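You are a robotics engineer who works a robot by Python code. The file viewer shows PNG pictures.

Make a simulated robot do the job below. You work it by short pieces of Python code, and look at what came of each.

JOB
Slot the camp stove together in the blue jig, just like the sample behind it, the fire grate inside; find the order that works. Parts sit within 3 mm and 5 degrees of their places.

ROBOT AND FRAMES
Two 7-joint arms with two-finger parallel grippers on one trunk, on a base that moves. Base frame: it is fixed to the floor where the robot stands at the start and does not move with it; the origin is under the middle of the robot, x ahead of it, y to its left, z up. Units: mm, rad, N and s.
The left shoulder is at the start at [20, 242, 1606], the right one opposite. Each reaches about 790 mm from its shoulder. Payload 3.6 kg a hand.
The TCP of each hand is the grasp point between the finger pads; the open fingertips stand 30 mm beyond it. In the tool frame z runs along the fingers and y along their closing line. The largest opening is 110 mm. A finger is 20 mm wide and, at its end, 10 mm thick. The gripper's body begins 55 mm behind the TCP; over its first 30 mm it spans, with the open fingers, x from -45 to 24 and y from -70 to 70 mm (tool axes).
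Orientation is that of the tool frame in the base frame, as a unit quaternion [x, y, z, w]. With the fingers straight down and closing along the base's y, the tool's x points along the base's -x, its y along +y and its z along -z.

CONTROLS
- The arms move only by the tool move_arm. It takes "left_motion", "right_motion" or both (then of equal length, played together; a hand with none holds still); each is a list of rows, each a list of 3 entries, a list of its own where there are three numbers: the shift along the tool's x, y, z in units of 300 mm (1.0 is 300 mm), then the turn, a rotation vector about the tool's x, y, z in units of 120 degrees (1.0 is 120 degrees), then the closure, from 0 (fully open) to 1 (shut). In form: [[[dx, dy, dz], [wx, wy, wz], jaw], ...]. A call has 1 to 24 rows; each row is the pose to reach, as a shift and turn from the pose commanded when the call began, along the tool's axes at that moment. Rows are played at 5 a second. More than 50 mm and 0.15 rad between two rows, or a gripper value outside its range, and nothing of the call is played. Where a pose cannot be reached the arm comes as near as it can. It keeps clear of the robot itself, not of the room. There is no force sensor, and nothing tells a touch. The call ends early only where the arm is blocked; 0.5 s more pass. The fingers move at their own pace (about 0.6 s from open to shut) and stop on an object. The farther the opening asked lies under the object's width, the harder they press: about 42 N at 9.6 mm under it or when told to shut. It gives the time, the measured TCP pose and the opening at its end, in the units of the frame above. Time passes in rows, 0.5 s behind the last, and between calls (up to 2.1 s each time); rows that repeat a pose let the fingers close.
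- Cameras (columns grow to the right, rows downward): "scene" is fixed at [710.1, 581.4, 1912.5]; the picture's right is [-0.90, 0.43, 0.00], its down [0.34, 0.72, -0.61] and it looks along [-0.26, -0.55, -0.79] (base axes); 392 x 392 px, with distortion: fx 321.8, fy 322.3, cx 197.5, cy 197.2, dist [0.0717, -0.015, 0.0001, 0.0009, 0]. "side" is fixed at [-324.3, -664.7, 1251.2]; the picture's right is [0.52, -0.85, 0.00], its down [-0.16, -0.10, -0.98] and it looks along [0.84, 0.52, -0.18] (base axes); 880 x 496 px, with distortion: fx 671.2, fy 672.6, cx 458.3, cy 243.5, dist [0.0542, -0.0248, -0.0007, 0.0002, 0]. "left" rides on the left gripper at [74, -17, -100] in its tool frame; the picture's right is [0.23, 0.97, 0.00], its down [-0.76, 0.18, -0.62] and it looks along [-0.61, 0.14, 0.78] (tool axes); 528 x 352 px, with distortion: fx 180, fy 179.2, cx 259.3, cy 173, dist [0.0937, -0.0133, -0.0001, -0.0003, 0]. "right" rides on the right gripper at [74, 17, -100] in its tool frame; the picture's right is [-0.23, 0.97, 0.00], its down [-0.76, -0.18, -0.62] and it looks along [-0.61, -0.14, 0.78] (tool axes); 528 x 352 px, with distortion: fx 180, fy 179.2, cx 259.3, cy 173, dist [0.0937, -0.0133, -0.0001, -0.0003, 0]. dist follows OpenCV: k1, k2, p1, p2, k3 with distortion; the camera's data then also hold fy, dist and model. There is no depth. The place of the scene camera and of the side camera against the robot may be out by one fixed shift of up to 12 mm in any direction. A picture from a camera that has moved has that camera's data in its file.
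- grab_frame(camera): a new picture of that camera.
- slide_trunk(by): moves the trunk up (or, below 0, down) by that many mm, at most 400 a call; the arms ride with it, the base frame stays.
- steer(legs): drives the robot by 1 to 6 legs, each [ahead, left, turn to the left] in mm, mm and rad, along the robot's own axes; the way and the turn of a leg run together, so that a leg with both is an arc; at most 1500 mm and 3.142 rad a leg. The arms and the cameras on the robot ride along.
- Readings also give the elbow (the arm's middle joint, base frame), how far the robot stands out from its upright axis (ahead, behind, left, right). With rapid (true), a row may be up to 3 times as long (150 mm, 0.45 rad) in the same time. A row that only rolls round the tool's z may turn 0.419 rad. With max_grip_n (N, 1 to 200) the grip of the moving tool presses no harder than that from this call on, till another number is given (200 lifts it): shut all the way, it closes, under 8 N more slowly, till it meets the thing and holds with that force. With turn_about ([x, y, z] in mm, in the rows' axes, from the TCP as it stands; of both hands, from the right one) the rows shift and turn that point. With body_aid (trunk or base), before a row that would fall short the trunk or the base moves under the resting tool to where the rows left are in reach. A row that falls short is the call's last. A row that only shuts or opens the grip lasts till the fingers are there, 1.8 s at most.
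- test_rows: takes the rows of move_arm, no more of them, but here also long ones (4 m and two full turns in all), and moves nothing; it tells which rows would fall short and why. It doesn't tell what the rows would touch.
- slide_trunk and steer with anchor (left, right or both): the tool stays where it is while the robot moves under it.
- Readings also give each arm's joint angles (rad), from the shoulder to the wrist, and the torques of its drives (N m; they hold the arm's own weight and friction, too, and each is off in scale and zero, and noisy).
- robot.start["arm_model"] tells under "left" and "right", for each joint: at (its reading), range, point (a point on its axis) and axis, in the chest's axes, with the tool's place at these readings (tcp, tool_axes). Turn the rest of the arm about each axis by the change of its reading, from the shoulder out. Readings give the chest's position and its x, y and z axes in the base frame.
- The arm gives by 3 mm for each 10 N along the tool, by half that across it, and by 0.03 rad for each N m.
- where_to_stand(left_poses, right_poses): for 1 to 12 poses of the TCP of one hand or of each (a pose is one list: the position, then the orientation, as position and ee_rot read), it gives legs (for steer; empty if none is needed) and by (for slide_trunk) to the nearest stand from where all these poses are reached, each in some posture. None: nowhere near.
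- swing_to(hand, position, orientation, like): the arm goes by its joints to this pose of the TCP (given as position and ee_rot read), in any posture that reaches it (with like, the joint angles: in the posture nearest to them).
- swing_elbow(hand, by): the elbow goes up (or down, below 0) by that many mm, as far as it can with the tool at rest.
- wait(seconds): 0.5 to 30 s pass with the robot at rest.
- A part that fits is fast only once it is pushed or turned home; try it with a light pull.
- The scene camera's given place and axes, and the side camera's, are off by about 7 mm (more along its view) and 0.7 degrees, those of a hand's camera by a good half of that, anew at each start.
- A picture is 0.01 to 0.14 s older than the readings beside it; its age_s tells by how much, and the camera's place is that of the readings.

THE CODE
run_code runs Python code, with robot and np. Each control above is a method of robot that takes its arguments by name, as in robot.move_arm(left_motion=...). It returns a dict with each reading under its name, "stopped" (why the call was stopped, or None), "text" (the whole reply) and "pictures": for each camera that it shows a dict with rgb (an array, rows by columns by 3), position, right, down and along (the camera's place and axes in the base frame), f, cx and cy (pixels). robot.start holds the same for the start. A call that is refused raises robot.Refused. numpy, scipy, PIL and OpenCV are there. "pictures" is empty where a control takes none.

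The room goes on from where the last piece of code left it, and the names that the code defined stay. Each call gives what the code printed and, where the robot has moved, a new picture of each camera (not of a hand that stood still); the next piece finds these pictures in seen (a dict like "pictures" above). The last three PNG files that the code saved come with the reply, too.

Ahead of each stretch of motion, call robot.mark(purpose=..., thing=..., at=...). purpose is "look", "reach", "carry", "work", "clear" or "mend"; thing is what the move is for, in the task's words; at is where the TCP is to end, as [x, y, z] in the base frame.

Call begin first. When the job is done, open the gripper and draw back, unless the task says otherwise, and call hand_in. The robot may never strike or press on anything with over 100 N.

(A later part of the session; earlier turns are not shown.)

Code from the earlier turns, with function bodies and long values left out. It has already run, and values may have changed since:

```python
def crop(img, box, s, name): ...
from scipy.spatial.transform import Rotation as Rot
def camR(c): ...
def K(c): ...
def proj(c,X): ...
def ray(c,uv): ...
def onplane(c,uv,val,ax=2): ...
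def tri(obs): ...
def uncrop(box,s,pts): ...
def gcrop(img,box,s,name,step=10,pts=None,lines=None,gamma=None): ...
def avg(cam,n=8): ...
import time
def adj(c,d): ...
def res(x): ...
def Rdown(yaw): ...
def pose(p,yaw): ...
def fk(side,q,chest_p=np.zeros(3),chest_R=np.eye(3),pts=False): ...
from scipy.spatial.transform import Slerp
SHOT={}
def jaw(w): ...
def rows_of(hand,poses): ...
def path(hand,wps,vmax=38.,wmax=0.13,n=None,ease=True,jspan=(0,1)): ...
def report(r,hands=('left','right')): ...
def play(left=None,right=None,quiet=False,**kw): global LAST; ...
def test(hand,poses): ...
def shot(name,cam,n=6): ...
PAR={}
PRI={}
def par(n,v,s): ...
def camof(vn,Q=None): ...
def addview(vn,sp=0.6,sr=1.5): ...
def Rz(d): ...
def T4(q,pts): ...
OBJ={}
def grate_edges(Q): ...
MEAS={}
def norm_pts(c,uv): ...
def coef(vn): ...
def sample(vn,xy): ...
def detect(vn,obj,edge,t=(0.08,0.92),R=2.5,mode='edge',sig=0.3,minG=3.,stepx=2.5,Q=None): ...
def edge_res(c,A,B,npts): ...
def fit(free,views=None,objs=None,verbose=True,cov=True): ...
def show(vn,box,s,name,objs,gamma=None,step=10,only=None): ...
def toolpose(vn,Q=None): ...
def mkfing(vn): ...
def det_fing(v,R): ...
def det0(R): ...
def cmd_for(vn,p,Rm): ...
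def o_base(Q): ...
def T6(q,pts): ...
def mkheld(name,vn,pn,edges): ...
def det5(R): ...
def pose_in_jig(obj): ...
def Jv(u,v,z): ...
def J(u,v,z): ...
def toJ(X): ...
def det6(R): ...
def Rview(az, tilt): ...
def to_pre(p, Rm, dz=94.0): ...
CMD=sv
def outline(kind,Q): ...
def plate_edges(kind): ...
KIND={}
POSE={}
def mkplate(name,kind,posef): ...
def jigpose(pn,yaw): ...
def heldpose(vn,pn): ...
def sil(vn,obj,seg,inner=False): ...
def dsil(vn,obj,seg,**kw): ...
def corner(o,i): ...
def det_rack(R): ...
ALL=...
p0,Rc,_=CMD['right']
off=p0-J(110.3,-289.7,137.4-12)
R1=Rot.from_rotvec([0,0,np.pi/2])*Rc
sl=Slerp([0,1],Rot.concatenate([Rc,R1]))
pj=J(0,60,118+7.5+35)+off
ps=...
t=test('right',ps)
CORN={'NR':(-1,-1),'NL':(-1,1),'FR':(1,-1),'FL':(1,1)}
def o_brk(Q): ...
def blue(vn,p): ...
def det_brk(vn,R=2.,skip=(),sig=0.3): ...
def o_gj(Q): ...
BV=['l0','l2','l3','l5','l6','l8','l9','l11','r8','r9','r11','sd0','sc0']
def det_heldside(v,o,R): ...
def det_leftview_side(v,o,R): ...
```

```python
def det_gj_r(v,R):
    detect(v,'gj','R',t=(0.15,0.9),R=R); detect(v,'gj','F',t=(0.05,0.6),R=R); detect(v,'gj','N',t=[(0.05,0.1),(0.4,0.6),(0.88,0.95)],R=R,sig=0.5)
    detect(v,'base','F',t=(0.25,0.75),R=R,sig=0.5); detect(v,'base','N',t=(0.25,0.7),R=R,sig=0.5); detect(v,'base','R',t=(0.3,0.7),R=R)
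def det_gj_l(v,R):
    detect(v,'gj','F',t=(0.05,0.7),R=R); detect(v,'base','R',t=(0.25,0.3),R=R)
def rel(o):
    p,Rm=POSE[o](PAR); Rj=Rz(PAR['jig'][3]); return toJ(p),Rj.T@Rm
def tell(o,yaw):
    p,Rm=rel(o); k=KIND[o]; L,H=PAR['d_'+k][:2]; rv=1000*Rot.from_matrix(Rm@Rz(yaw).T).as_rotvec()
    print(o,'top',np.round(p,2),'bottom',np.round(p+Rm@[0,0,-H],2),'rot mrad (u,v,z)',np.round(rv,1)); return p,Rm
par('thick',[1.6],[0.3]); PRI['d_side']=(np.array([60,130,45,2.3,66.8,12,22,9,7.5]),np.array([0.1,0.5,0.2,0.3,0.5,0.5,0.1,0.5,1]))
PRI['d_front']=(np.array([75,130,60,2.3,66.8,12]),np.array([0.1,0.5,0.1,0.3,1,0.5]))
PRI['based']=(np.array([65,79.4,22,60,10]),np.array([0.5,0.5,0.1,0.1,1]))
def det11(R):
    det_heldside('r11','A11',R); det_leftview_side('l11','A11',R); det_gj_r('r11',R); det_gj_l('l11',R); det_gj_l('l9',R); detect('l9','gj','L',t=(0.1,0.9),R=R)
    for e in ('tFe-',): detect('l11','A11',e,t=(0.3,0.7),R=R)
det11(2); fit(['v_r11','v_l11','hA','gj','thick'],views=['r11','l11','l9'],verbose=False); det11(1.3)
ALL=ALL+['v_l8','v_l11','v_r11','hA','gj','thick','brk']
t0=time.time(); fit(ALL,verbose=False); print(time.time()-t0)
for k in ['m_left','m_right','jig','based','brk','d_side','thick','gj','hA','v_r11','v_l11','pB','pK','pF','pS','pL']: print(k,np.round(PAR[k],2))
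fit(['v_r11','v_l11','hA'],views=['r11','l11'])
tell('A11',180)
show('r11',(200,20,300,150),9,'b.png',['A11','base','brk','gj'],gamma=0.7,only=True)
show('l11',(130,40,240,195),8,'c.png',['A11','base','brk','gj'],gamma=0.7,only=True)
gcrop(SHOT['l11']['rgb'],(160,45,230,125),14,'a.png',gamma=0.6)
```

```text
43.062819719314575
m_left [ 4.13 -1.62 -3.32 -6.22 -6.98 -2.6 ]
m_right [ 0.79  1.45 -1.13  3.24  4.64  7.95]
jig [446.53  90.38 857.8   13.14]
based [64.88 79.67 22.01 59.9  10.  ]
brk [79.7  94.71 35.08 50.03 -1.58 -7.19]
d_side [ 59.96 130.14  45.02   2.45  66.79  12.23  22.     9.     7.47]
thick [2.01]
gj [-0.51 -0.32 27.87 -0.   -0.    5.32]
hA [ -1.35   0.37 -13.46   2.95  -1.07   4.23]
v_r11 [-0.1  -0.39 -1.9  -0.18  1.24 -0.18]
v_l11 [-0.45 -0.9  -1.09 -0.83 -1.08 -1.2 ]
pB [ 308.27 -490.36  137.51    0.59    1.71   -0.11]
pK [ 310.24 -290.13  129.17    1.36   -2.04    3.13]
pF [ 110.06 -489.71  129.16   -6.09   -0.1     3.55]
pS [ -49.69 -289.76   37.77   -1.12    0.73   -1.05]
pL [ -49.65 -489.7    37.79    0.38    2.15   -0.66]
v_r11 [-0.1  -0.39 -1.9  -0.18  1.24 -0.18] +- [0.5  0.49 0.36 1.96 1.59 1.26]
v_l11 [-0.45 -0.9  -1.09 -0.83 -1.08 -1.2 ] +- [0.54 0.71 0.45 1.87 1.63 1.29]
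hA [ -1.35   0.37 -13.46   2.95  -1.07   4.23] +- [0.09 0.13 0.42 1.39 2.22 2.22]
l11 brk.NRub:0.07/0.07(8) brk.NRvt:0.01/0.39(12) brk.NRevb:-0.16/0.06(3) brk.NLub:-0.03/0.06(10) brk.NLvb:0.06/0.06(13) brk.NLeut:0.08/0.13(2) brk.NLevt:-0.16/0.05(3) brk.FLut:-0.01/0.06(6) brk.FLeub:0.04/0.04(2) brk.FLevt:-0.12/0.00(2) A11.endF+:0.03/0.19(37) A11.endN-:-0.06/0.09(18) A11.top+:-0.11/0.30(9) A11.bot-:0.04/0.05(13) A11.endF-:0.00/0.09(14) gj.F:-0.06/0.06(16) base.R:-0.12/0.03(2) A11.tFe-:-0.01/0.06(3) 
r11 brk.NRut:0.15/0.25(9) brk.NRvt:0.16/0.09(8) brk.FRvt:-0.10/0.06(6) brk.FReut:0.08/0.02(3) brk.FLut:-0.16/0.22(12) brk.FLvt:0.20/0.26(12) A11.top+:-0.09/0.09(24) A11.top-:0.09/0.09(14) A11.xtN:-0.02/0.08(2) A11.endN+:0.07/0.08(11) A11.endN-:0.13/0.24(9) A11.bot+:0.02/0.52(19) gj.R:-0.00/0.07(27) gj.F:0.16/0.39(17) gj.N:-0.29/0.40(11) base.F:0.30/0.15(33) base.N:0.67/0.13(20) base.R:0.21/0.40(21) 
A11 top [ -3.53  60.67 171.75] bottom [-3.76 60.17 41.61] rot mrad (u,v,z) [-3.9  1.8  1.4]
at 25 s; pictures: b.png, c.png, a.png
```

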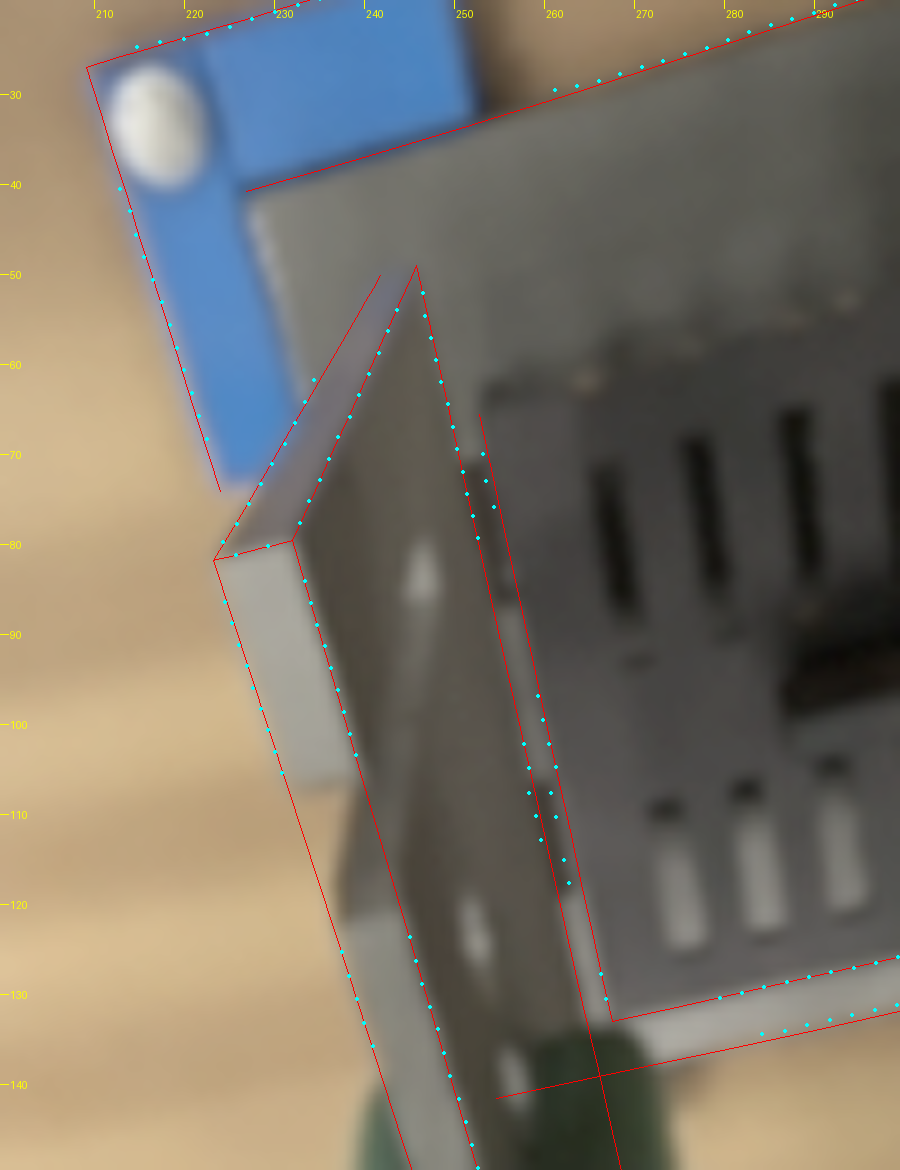

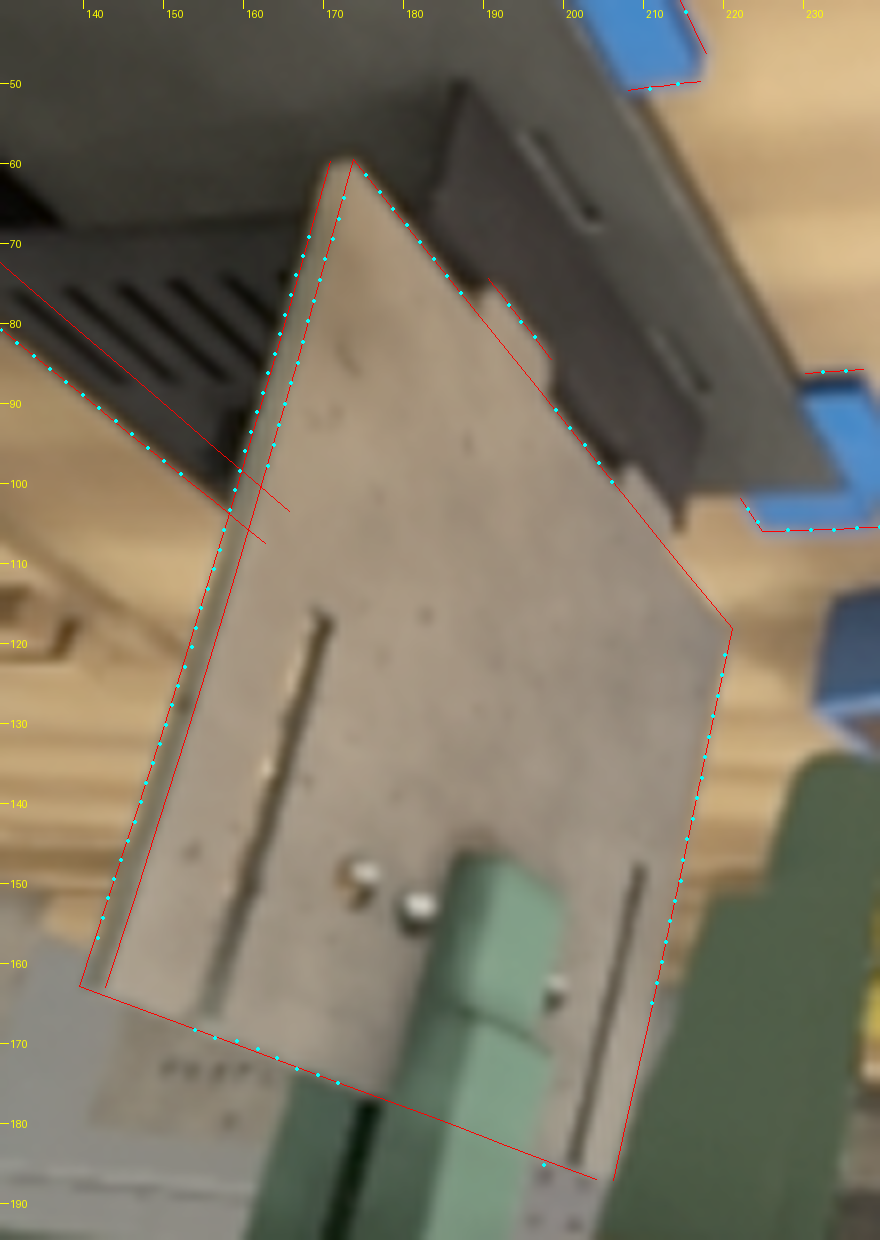

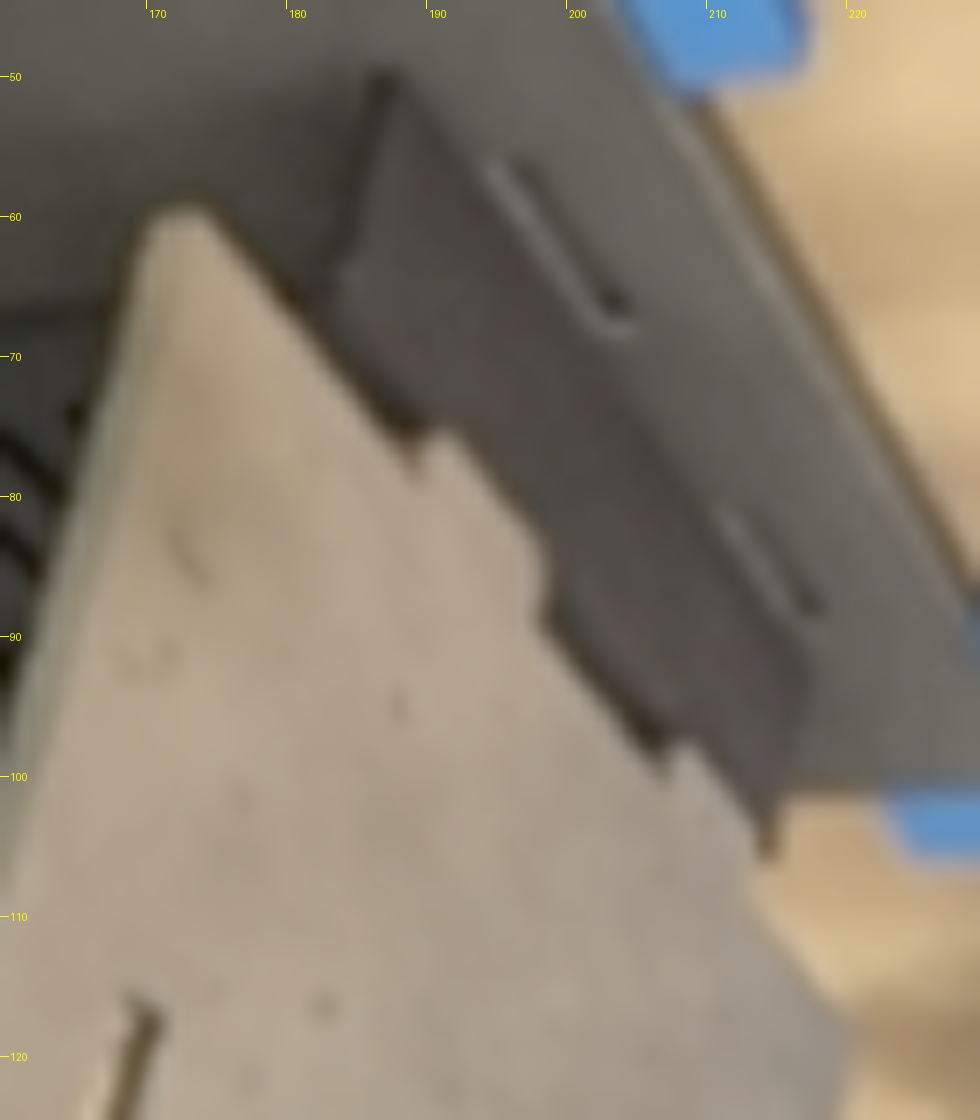

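```python
def aim(o,top,yaw,gain=1.0,hand='right'):
    """commanded tool pose that puts the held plate o with its top centre at J(top), upright, at yaw"""
    p,Rm=POSE[o](PAR); Rd=Rz(PAR['jig'][3]+yaw); dR=Rot.from_matrix(Rd@Rm.T); pc,Rc,_=CMD[hand]
    return J(*top)+dR.apply(pc-p), dR*Rc
def straight(p,Rm,fr,j=1.0,hand='right',lead=0.6):
    """rows to (p,Rm); the sideways part and the turn are done within the first `lead` of the height"""
    p0,R0_,_=CMD[hand]; sl=Slerp([0,1],Rot.concatenate([R0_,Rm])); out=[]
    for f in fr:
        g=min(1,f/lead); out.append((np.r_[p0[:2]+g*(p[:2]-p0[:2]),p0[2]+f*(p[2]-p0[2])],sl(g),j))
    return out
def look(i,held,hn,kind):
    rv,lv='r%d'%i,'l%d'%i
    shot(rv,'right'); addview(rv,1.5,3); shot(lv,'left'); addview(lv,1.5,3); shot('sc%d'%i,'scene',3)
    if held: mkplate(held+str(i),kind,heldpose(rv,hn))
    for v in (rv,lv):
        det_brk(v,3.5); fit(['v_'+v],views=[v],objs=['brk'],verbose=False); det_brk(v,1.5); fit(['v_'+v],views=[v],objs=['brk'],verbose=False)
    return rv,lv,(held or '')+str(i)
p,Rm=aim('A11',(0,60,130+7.5+2.0),180)
r=play(right=straight(p,Rm,[0.25,0.6,0.87,1.0]))
rv,lv,o=look(12,'A','hA','side')
for R in (2,1.3):
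    det_heldside(rv,o,R); det_leftview_side(lv,o,R); det_gj_r(rv,R); det_gj_l(lv,R); MEAS.pop((rv,'gj','N'),None)
    fit(['v_r11','v_l11','v_'+rv,'v_'+lv,'hA'],views=['r11','l11',rv,lv],verbose=R<2)
tell('A11',180); tell(o,180)
show(rv,(200,20,300,150),9,'b.png',[o,'base','brk','gj'],gamma=0.7,only=True)
gcrop(SHOT[rv]['rgb'],(200,20,300,150),9,'c.png',gamma=0.6)
gcrop(SHOT[lv]['rgb'],(160,25,240,110),13,'a.png',gamma=0.6)
```

```text
right pos [435.1 148.3 983.5] J [  2.034  59.005 125.701] read-cmd [-0.51  -0.733 -1.688] drot mrad [-3.74  -3.131 -0.795] w 3.8
   q [0.824, 0.408, -0.969, 1.611, 1.621, -2.197, -0.656] tau [13.55, -0.26, 4.5, 7.12, 0.43, -0.24, 0.23] elbow [516.4, -128.3, 1138.6]
t 26.9 stopped None chest [99.9, -158.8, 1338.8] base [91.5, -174.9, 1.042]
v_r11 [-0.04 -0.4  -1.95 -0.35  1.06 -0.36] +- [0.47 0.48 0.3  1.84 1.49 1.18]
v_l11 [-0.41 -0.84 -1.15 -0.75 -1.06 -1.2 ] +- [0.52 0.67 0.43 1.82 1.58 1.26]
v_r12 [ 0.79 -1.19 -0.67 -0.51  2.99 -0.96] +- [0.45 0.43 0.26 1.83 1.53 1.17]
v_l12 [-0.18 -0.63 -1.44 -0.67 -0.66 -0.97] +- [0.56 0.68 0.47 1.86 1.57 1.24]
hA [ -1.35   0.32 -13.45   3.63  -2.03   4.69] +- [0.06 0.09 0.29 1.02 1.56 1.64]
l11 brk.NRub:0.08/0.07(8) brk.NRvt:0.00/0.39(12) brk.NRevb:-0.16/0.06(3) brk.NLub:-0.04/0.06(10) brk.NLvb:0.08/0.06(13) brk.NLeut:0.08/0.13(2) brk.NLevt:-0.15/0.05(3) brk.FLut:-0.01/0.06(6) brk.FLeub:0.05/0.04(2) brk.FLevt:-0.13/0.00(2) A11.endF+:0.02/0.18(37) A11.endN-:-0.04/0.09(18) A11.top+:-0.10/0.31(9) A11.bot-:0.01/0.05(13) A11.endF-:0.01/0.09(14) gj.F:-0.05/0.06(16) base.R:-0.12/0.03(2) A11.tFe-:-0.04/0.06(3) 
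l12 brk.NRub:0.05/0.05(8) brk.NRvt:-0.00/0.39(11) brk.NReut:0.05/0.06(2) brk.NRevb:-0.06/0.07(3) brk.NLub:0.01/0.06(10) brk.NLeut:-0.00/0.04(2) brk.NLevt:-0.13/0.03(3) brk.FLut:0.08/0.16(6) brk.FLeub:0.09/0.04(2) A12.endF+:-0.10/0.17(34) A12.endN-:-0.03/0.09(17) A12.top+:-0.04/0.63(10) A12.bot-:0.05/0.08(13) A12.endF-:0.11/0.14(14) gj.F:-0.00/0.05(16) base.R:-0.14/0.18(3) 
r11 brk.NRut:0.15/0.25(9) brk.NRvt:0.15/0.09(8) brk.FRvt:-0.10/0.06(6) brk.FReut:0.07/0.02(3) brk.FLut:-0.16/0.22(12) brk.FLvt:0.19/0.26(12) A11.top+:-0.12/0.09(24) A11.top-:0.07/0.10(14) A11.xtN:-0.00/0.08(2) A11.endN+:0.06/0.08(11) A11.endN-:0.13/0.25(9) A11.bot+:-0.09/0.52(19) gj.R:0.00/0.07(27) gj.F:0.18/0.39(17) gj.N:-0.28/0.40(11) base.F:0.30/0.15(33) base.N:0.66/0.13(20) base.R:0.22/0.40(21) 
r12 brk.NRut:0.31/0.24(10) brk.NRvt:0.12/0.11(9) brk.FRvt:-0.08/0.09(8) brk.FReut:0.11/0.08(3) brk.FLut:-0.18/0.21(13) brk.FLvt:0.17/0.34(13) A12.top+:-0.09/0.09(25) A12.top-:0.20/0.19(13) A12.xtN:-0.04/0.02(2) A12.endN+:0.09/0.07(11) A12.endN-:-0.09/0.21(11) A12.bot+:0.09/0.51(16) gj.R:-0.01/0.10(30) gj.F:-0.11/0.29(17) base.F:0.47/0.11(37) base.N:0.62/0.11(22) base.R:0.29/0.40(22) 
A11 top [ -3.51  60.67 171.79] bottom [-3.88 60.29 41.64] rot mrad (u,v,z) [-2.9  2.8  1. ]
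A12 top [  0.76  58.   140.25] bottom [ 0.79 58.36 10.11] rot mrad (u,v,z) [ 2.8 -0.2 -2.4]
at 27 s; pictures: scene, right, side, b.png, c.png, a.png
```

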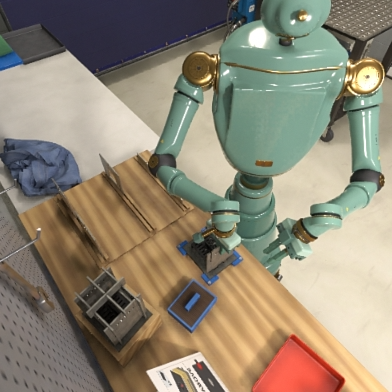

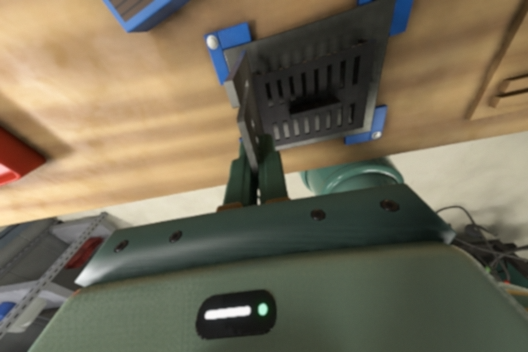

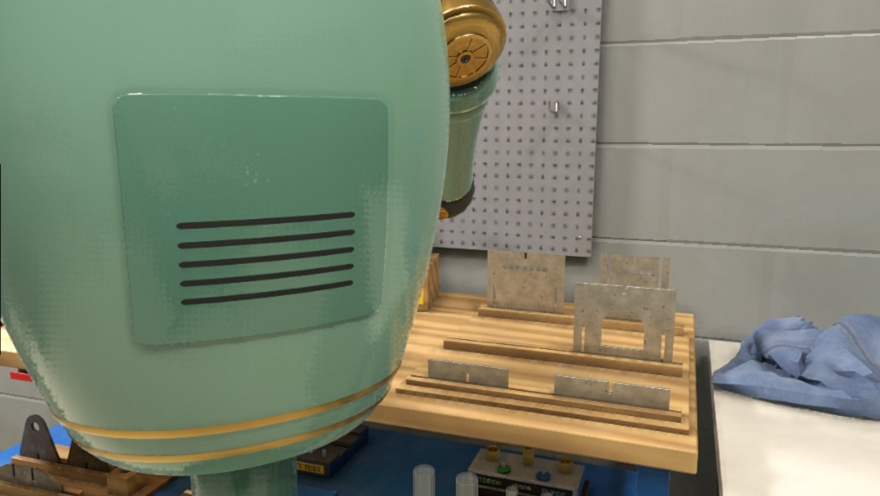

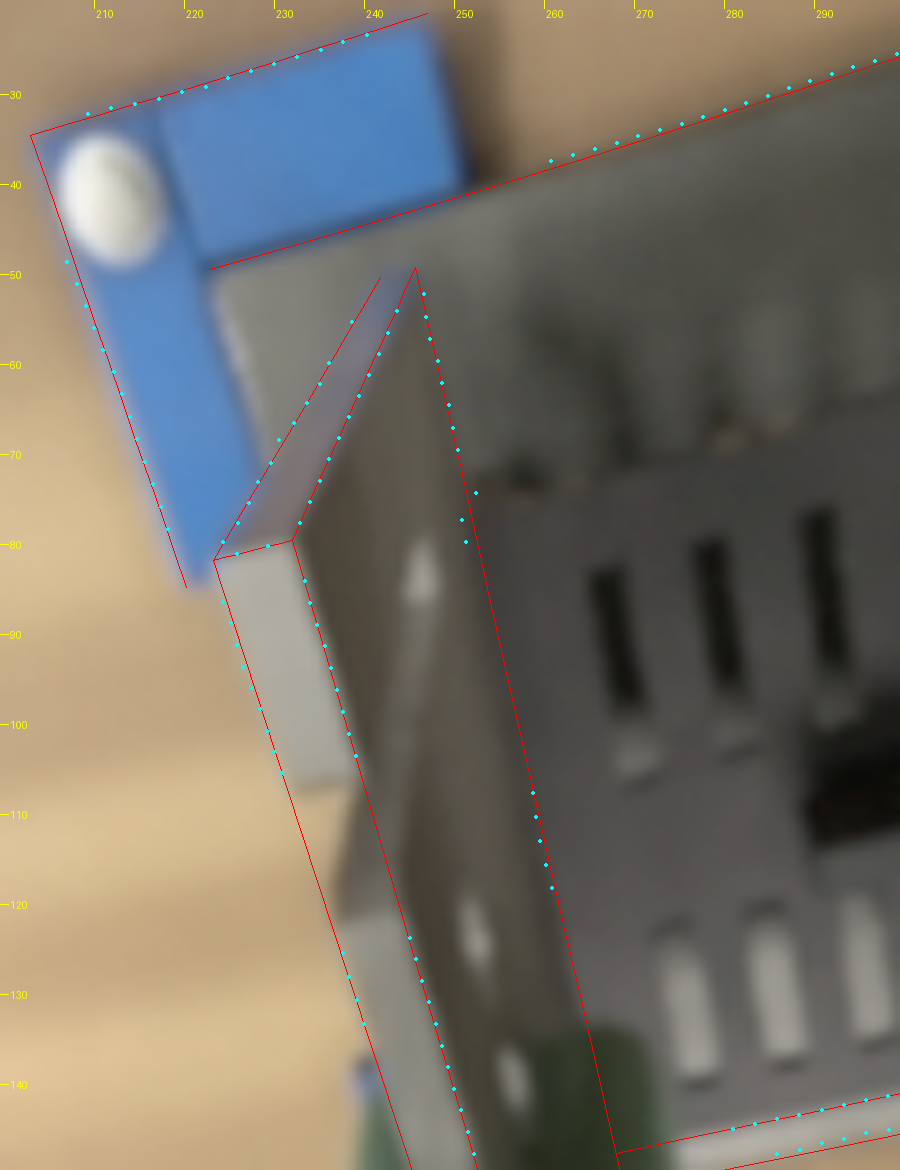

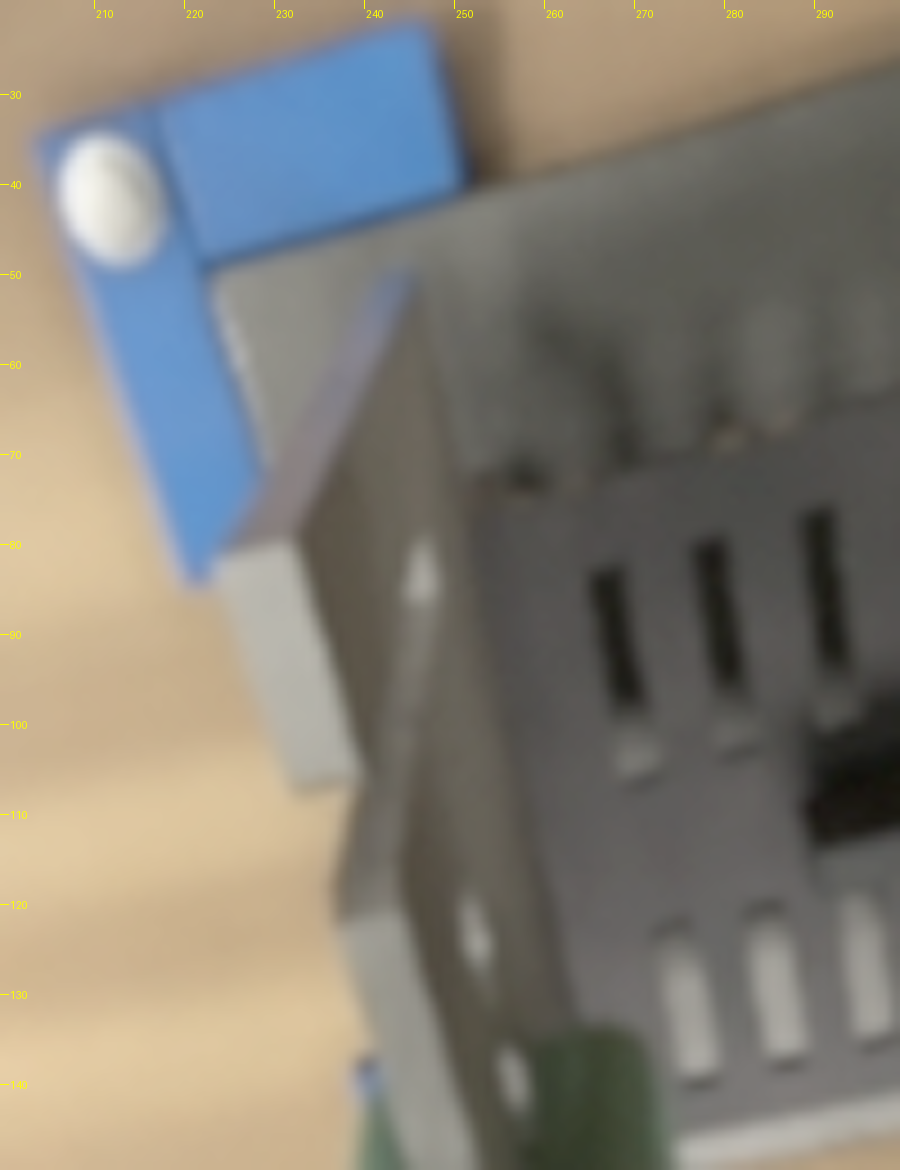

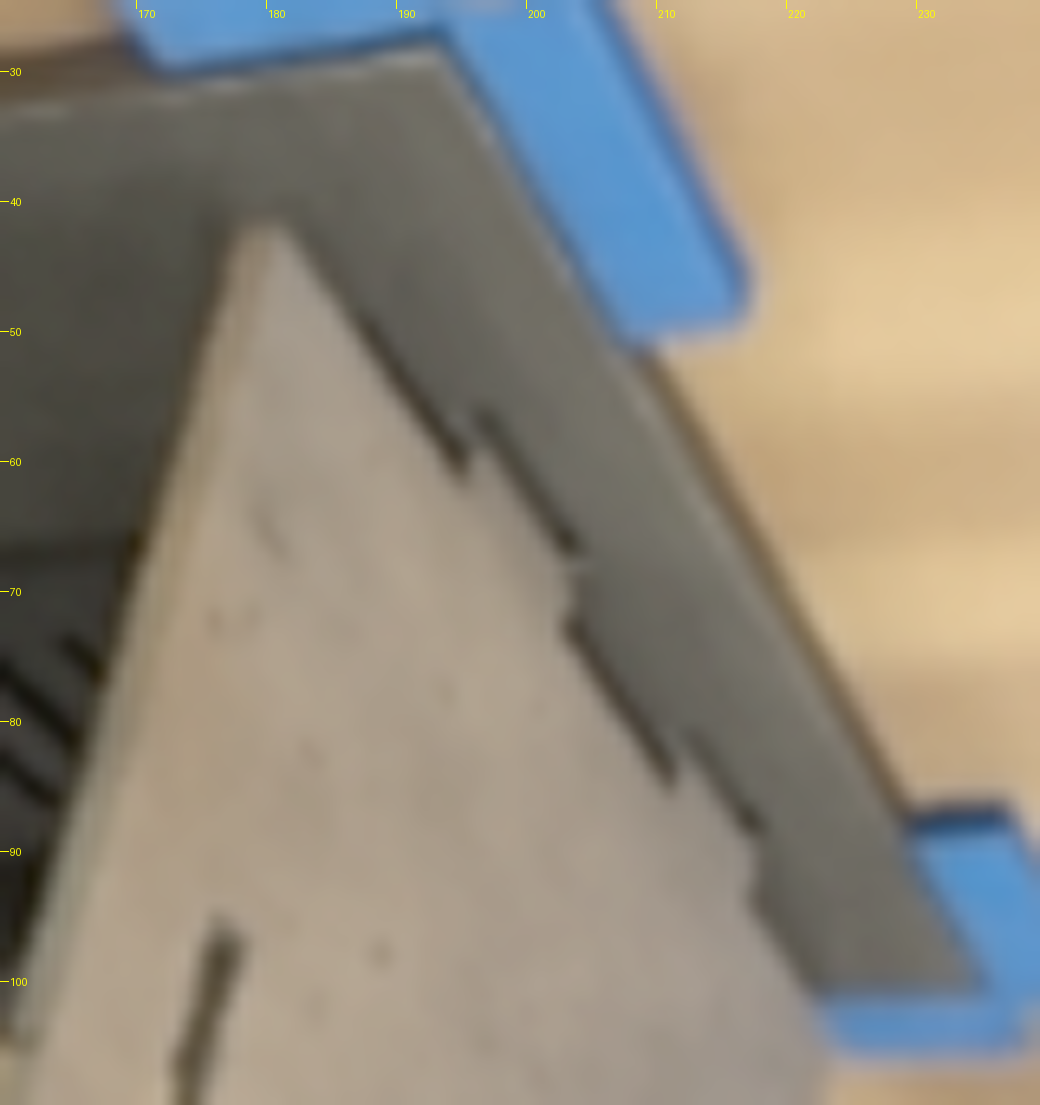

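```python
HIST=[]
def fit_side(i,prev,verbose=False):
    rv,lv,o=look(i,WALL,HN,'side')
    for R in (2,1.3):
        det_heldside(rv,o,R); det_leftview_side(lv,o,R); det_gj_r(rv,R); det_gj_l(lv,R); MEAS.pop((rv,'gj','N'),None)
        detect(rv,o,'bot+',t=(0.02,0.15),R=R)
        vs=[rv,lv]+['%s%d'%(a,k) for k in prev for a in 'rl']
        fit(['v_'+v for v in vs]+[HN],views=vs,verbose=verbose and R<2)
    return rv,lv,o
WALL,HN='A','hA'
p,Rm=aim('A12',(0,60,130+7.5+1.3),180)
print('cmd change J',(p-CMD['right'][0])@Rz(PAR['jig'][3]))
r=play(right=[(p,Rm,1.0)])
rv,lv,o=fit_side(13,[11,12])
tell('A12',180); tell(o,180)
gcrop(SHOT[rv]['rgb'],(200,20,300,150),9,'c.png',gamma=0.6)
gcrop(SHOT[lv]['rgb'],(160,25,240,110),13,'a.png',gamma=0.6)
```

```text
cmd change J [-0.762  1.972 -1.454]
right pos [433.5 151.3 982.4] J [  1.158  62.29  124.601] read-cmd [-0.919  0.52  -1.333] drot mrad [ 0.557  1.489 -3.161] w 3.8
   q [0.826, 0.4, -0.969, 1.6, 1.618, -2.194, -0.661] tau [13.36, 0.45, 5.03, 7.52, 0.35, -0.17, 0.19] elbow [515.2, -124.3, 1137.9]
t 27.4 stopped None chest [99.8, -158.7, 1338.8] base [91.5, -174.9, 1.042]
A12 top [  0.76  57.99 140.22] bottom [ 0.82 58.32 10.08] rot mrad (u,v,z) [ 2.6 -0.5 -2.3]
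A13 top [ -0.32  60.12 139.18] bottom [-0.25 60.27  9.04] rot mrad (u,v,z) [ 1.2 -0.5 -1.6]
at 27 s; pictures: scene, side, c.png, a.png
```

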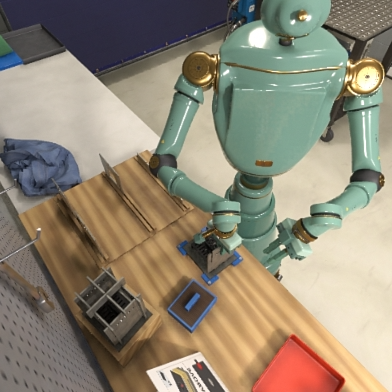

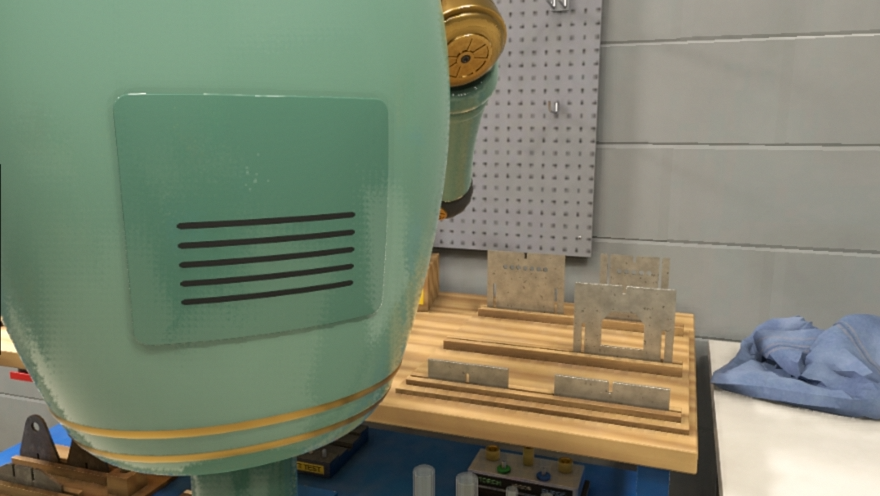

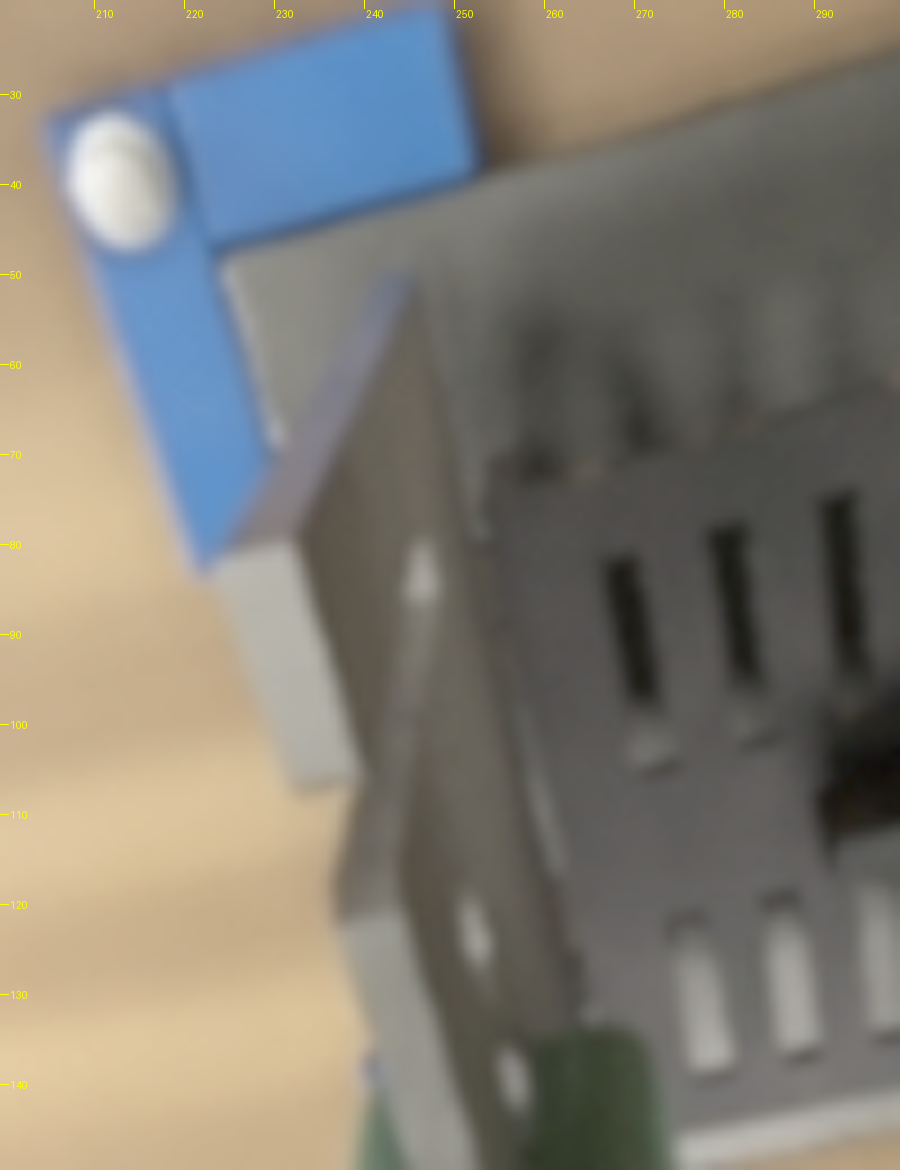

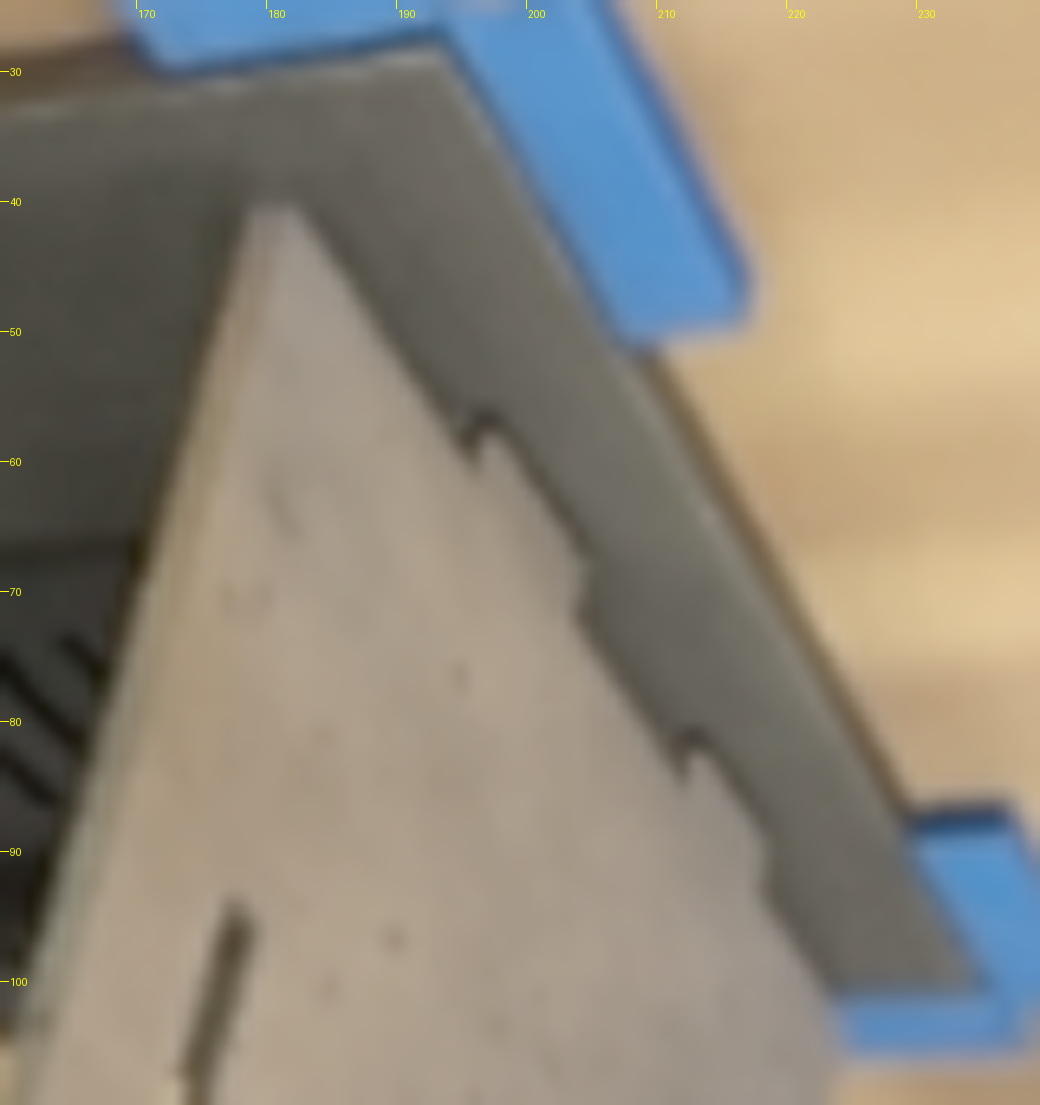

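```python
p0,Rc,_=CMD['right']; d=Jv(0.2,-0.2,0)
robot.mark(purpose='work',thing='first side wall',at=[float(a) for a in p0+d+[0,0,-9]])
r=play(right=[(p0+d+[0,0,-z],Rc,1.0) for z in (1.5,3.5,6.5,9.0,10.7)])
rv,lv,o=fit_side(14,[11,12,13],True)
tell('A13',180); tell(o,180)
gcrop(SHOT[rv]['rgb'],(200,20,300,150),9,'c.png',gamma=0.6)
gcrop(SHOT[lv]['rgb'],(160,25,240,110),13,'a.png',gamma=0.6)
```

```text
right pos [432.2 150.9 973.9] J [ -0.199  62.196 116.101] read-cmd [-2.459  0.269  0.867] drot mrad [-3.187 -0.969  2.795] w 3.8
   q [0.812, 0.393, -0.969, 1.576, 1.587, -2.168, -0.696] tau [10.52, 1.66, 3.15, 6.2, 0.44, -0.18, 0.26] elbow [511.8, -129.1, 1138.7]
t 29.1 stopped None chest [99.6, -159.1, 1338.9] base [91.5, -174.9, 1.042]
v_r14 [-0.41 -0.45 -0.26  0.91  3.04  0.3 ] +- [0.41 0.41 0.23 1.75 1.44 1.12]
v_l14 [-0.36 -0.31 -2.   -0.28 -0.23 -0.75] +- [0.54 0.66 0.47 1.84 1.53 1.23]
v_r11 [-0.01 -0.42 -1.98 -0.44  0.95 -0.38] +- [0.45 0.48 0.27 1.78 1.44 1.14]
v_l11 [-0.43 -0.9  -1.14 -0.87 -1.03 -1.23] +- [0.51 0.65 0.42 1.79 1.55 1.25]
v_r12 [ 0.82 -1.2  -0.69 -0.6   2.86 -1.  ] +- [0.43 0.43 0.24 1.79 1.47 1.14]
v_l12 [-0.21 -0.68 -1.44 -0.77 -0.63 -0.99] +- [0.54 0.66 0.47 1.84 1.54 1.22]
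v_r13 [ 0.42 -1.5  -1.17  1.08  3.76 -0.4 ] +- [0.42 0.43 0.24 1.77 1.45 1.12]
v_l13 [-0.29 -0.21 -1.59  0.1  -0.16 -1.16] +- [0.54 0.66 0.46 1.83 1.53 1.22]
hA [ -1.36   0.33 -13.39   3.37  -1.71   4.25] +- [0.04 0.07 0.2  0.69 1.09 1.2 ]
l11 brk.NRub:0.07/0.07(8) brk.NRvt:0.01/0.39(12) brk.NRevb:-0.15/0.06(3) brk.NLub:-0.05/0.06(10) brk.NLvb:0.08/0.06(13) brk.NLeut:0.07/0.13(2) brk.NLevt:-0.15/0.05(3) brk.FLut:-0.01/0.06(6) brk.FLeub:0.04/0.04(2) brk.FLevt:-0.13/0.00(2) A11.endF+:0.03/0.18(37) A11.endN-:-0.05/0.09(18) A11.top+:-0.11/0.31(9) A11.bot-:0.02/0.06(13) A11.endF-:0.01/0.09(14) gj.F:-0.06/0.06(16) base.R:-0.12/0.03(2) A11.tFe-:-0.03/0.06(3) 
l12 brk.NRub:0.05/0.05(8) brk.NRvt:-0.00/0.39(11) brk.NReut:0.05/0.06(2) brk.NRevb:-0.06/0.07(3) brk.NLub:0.01/0.06(10) brk.NLeut:-0.01/0.04(2) brk.NLevt:-0.13/0.03(3) brk.FLut:0.08/0.16(6) brk.FLeub:0.09/0.04(2) A12.endF+:-0.09/0.17(34) A12.endN-:-0.04/0.09(17) A12.top+:-0.05/0.63(10) A12.bot-:0.05/0.08(13) A12.endF-:0.11/0.14(14) gj.F:-0.00/0.05(16) base.R:-0.14/0.18(3) 
l13 brk.NRub:0.04/0.05(8) brk.NRvt:-0.01/0.36(11) brk.NReut:0.04/0.07(2) brk.NRevb:-0.11/0.03(3) brk.NLub:-0.09/0.07(10) brk.NLeut:0.03/0.10(2) brk.NLevt:-0.10/0.04(3) brk.FLut:0.06/0.07(5) brk.FLeub:0.06/0.02(2) A13.endF+:-0.13/0.25(34) A13.endN-:0.02/0.11(17) A13.top+:-0.07/0.54(8) A13.bot-:-0.04/0.05(13) A13.endF-:0.14/0.12(14) gj.F:0.00/0.06(16) base.R:-0.13/0.12(3) 
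l14 brk.NRub:0.06/0.06(8) brk.NRvt:-0.00/0.06(10) brk.NReut:0.07/0.04(2) brk.NRevb:-0.09/0.04(3) brk.NLub:-0.07/0.05(10) brk.NLeut:0.16/0.20(2) brk.NLevt:-0.05/0.05(3) brk.FLut:0.08/0.21(6) brk.FLeub:0.05/0.04(2) A14.endF+:-0.12/0.17(34) A14.endN-:0.00/0.19(17) A14.top+:-0.02/0.56(10) A14.bot-:-0.08/0.05(13) A14.endF-:0.15/0.09(13) gj.F:-0.00/0.06(16) base.R:-0.14/0.07(3) 
r11 brk.NRut:0.15/0.25(9) brk.NRvt:0.15/0.09(8) brk.FRvt:-0.10/0.06(6) brk.FReut:0.07/0.02(3) brk.FLut:-0.15/0.22(12) brk.FLvt:0.19/0.26(12) A11.top+:-0.13/0.09(24) A11.top-:0.06/0.09(14) A11.xtN:0.00/0.08(2) A11.endN+:0.08/0.07(11) A11.endN-:0.15/0.25(9) A11.bot+:-0.05/0.52(19) gj.R:0.01/0.07(27) gj.F:0.18/0.39(17) gj.N:-0.28/0.40(11) base.F:0.30/0.15(33) base.N:0.66/0.13(20) base.R:0.22/0.40(21) 
r12 brk.NRut:0.31/0.24(10) brk.NRvt:0.12/0.11(9) brk.FRvt:-0.09/0.09(8) brk.FReut:0.12/0.08(3) brk.FLut:-0.17/0.21(13) brk.FLvt:0.16/0.34(13) A12.top+:-0.09/0.08(25) A12.top-:0.19/0.18(13) A12.xtN:-0.04/0.02(2) A12.endN+:0.11/0.07(11) A12.endN-:-0.07/0.21(11) A12.bot+:0.11/0.52(16) gj.R:-0.00/0.10(30) gj.F:-0.11/0.29(17) base.F:0.48/0.11(37) base.N:0.62/0.11(22) base.R:0.29/0.40(22) 
r13 brk.NRut:0.23/0.08(10) brk.NRvt:0.13/0.09(9) brk.FRvt:-0.11/0.10(7) brk.FReut:0.04/0.04(3) brk.FLut:-0.14/0.23(14) brk.FLvt:0.11/0.31(14) A13.top+:-0.09/0.10(25) A13.top-:0.10/0.28(14) A13.xtN:-0.04/0.03(2) A13.endN+:0.06/0.08(11) A13.endN-:-0.06/0.28(11) gj.R:-0.00/0.09(30) gj.F:0.04/0.12(18) base.F:0.47/0.10(37) base.N:0.66/0.45(22) base.R:0.29/0.51(22) A13.bot+:-0.04/0.10(8) 
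r14 brk.NRut:0.30/0.31(10) brk.NRvt:0.11/0.07(9) brk.FRvt:-0.09/0.10(7) brk.FReut:0.07/0.05(3) brk.FLut:-0.16/0.22(14) brk.FLvt:0.12/0.32(14) A14.top+:-0.12/0.08(25) A14.top-:0.12/0.17(14) A14.xtN:-0.06/0.03(2) A14.endN+:0.06/0.11(11) A14.endN-:0.06/0.32(9) gj.R:-0.03/0.15(31) gj.F:0.06/0.28(18) base.F:0.49/0.10(39) base.N:0.69/0.43(22) base.R:0.22/0.39(23) A14.bot+:0.04/0.19(7) 
A13 top [ -0.31  60.1  139.17] bottom [-0.24 60.26  9.03] rot mrad (u,v,z) [ 1.3 -0.5 -1.3]
A14 top [  0.05  60.54 130.15] bottom [-0.2  60.37  0.01] rot mrad (u,v,z) [-1.3  1.9  4.5]
at 29 s; pictures: scene, right, side, c.png, a.png
```

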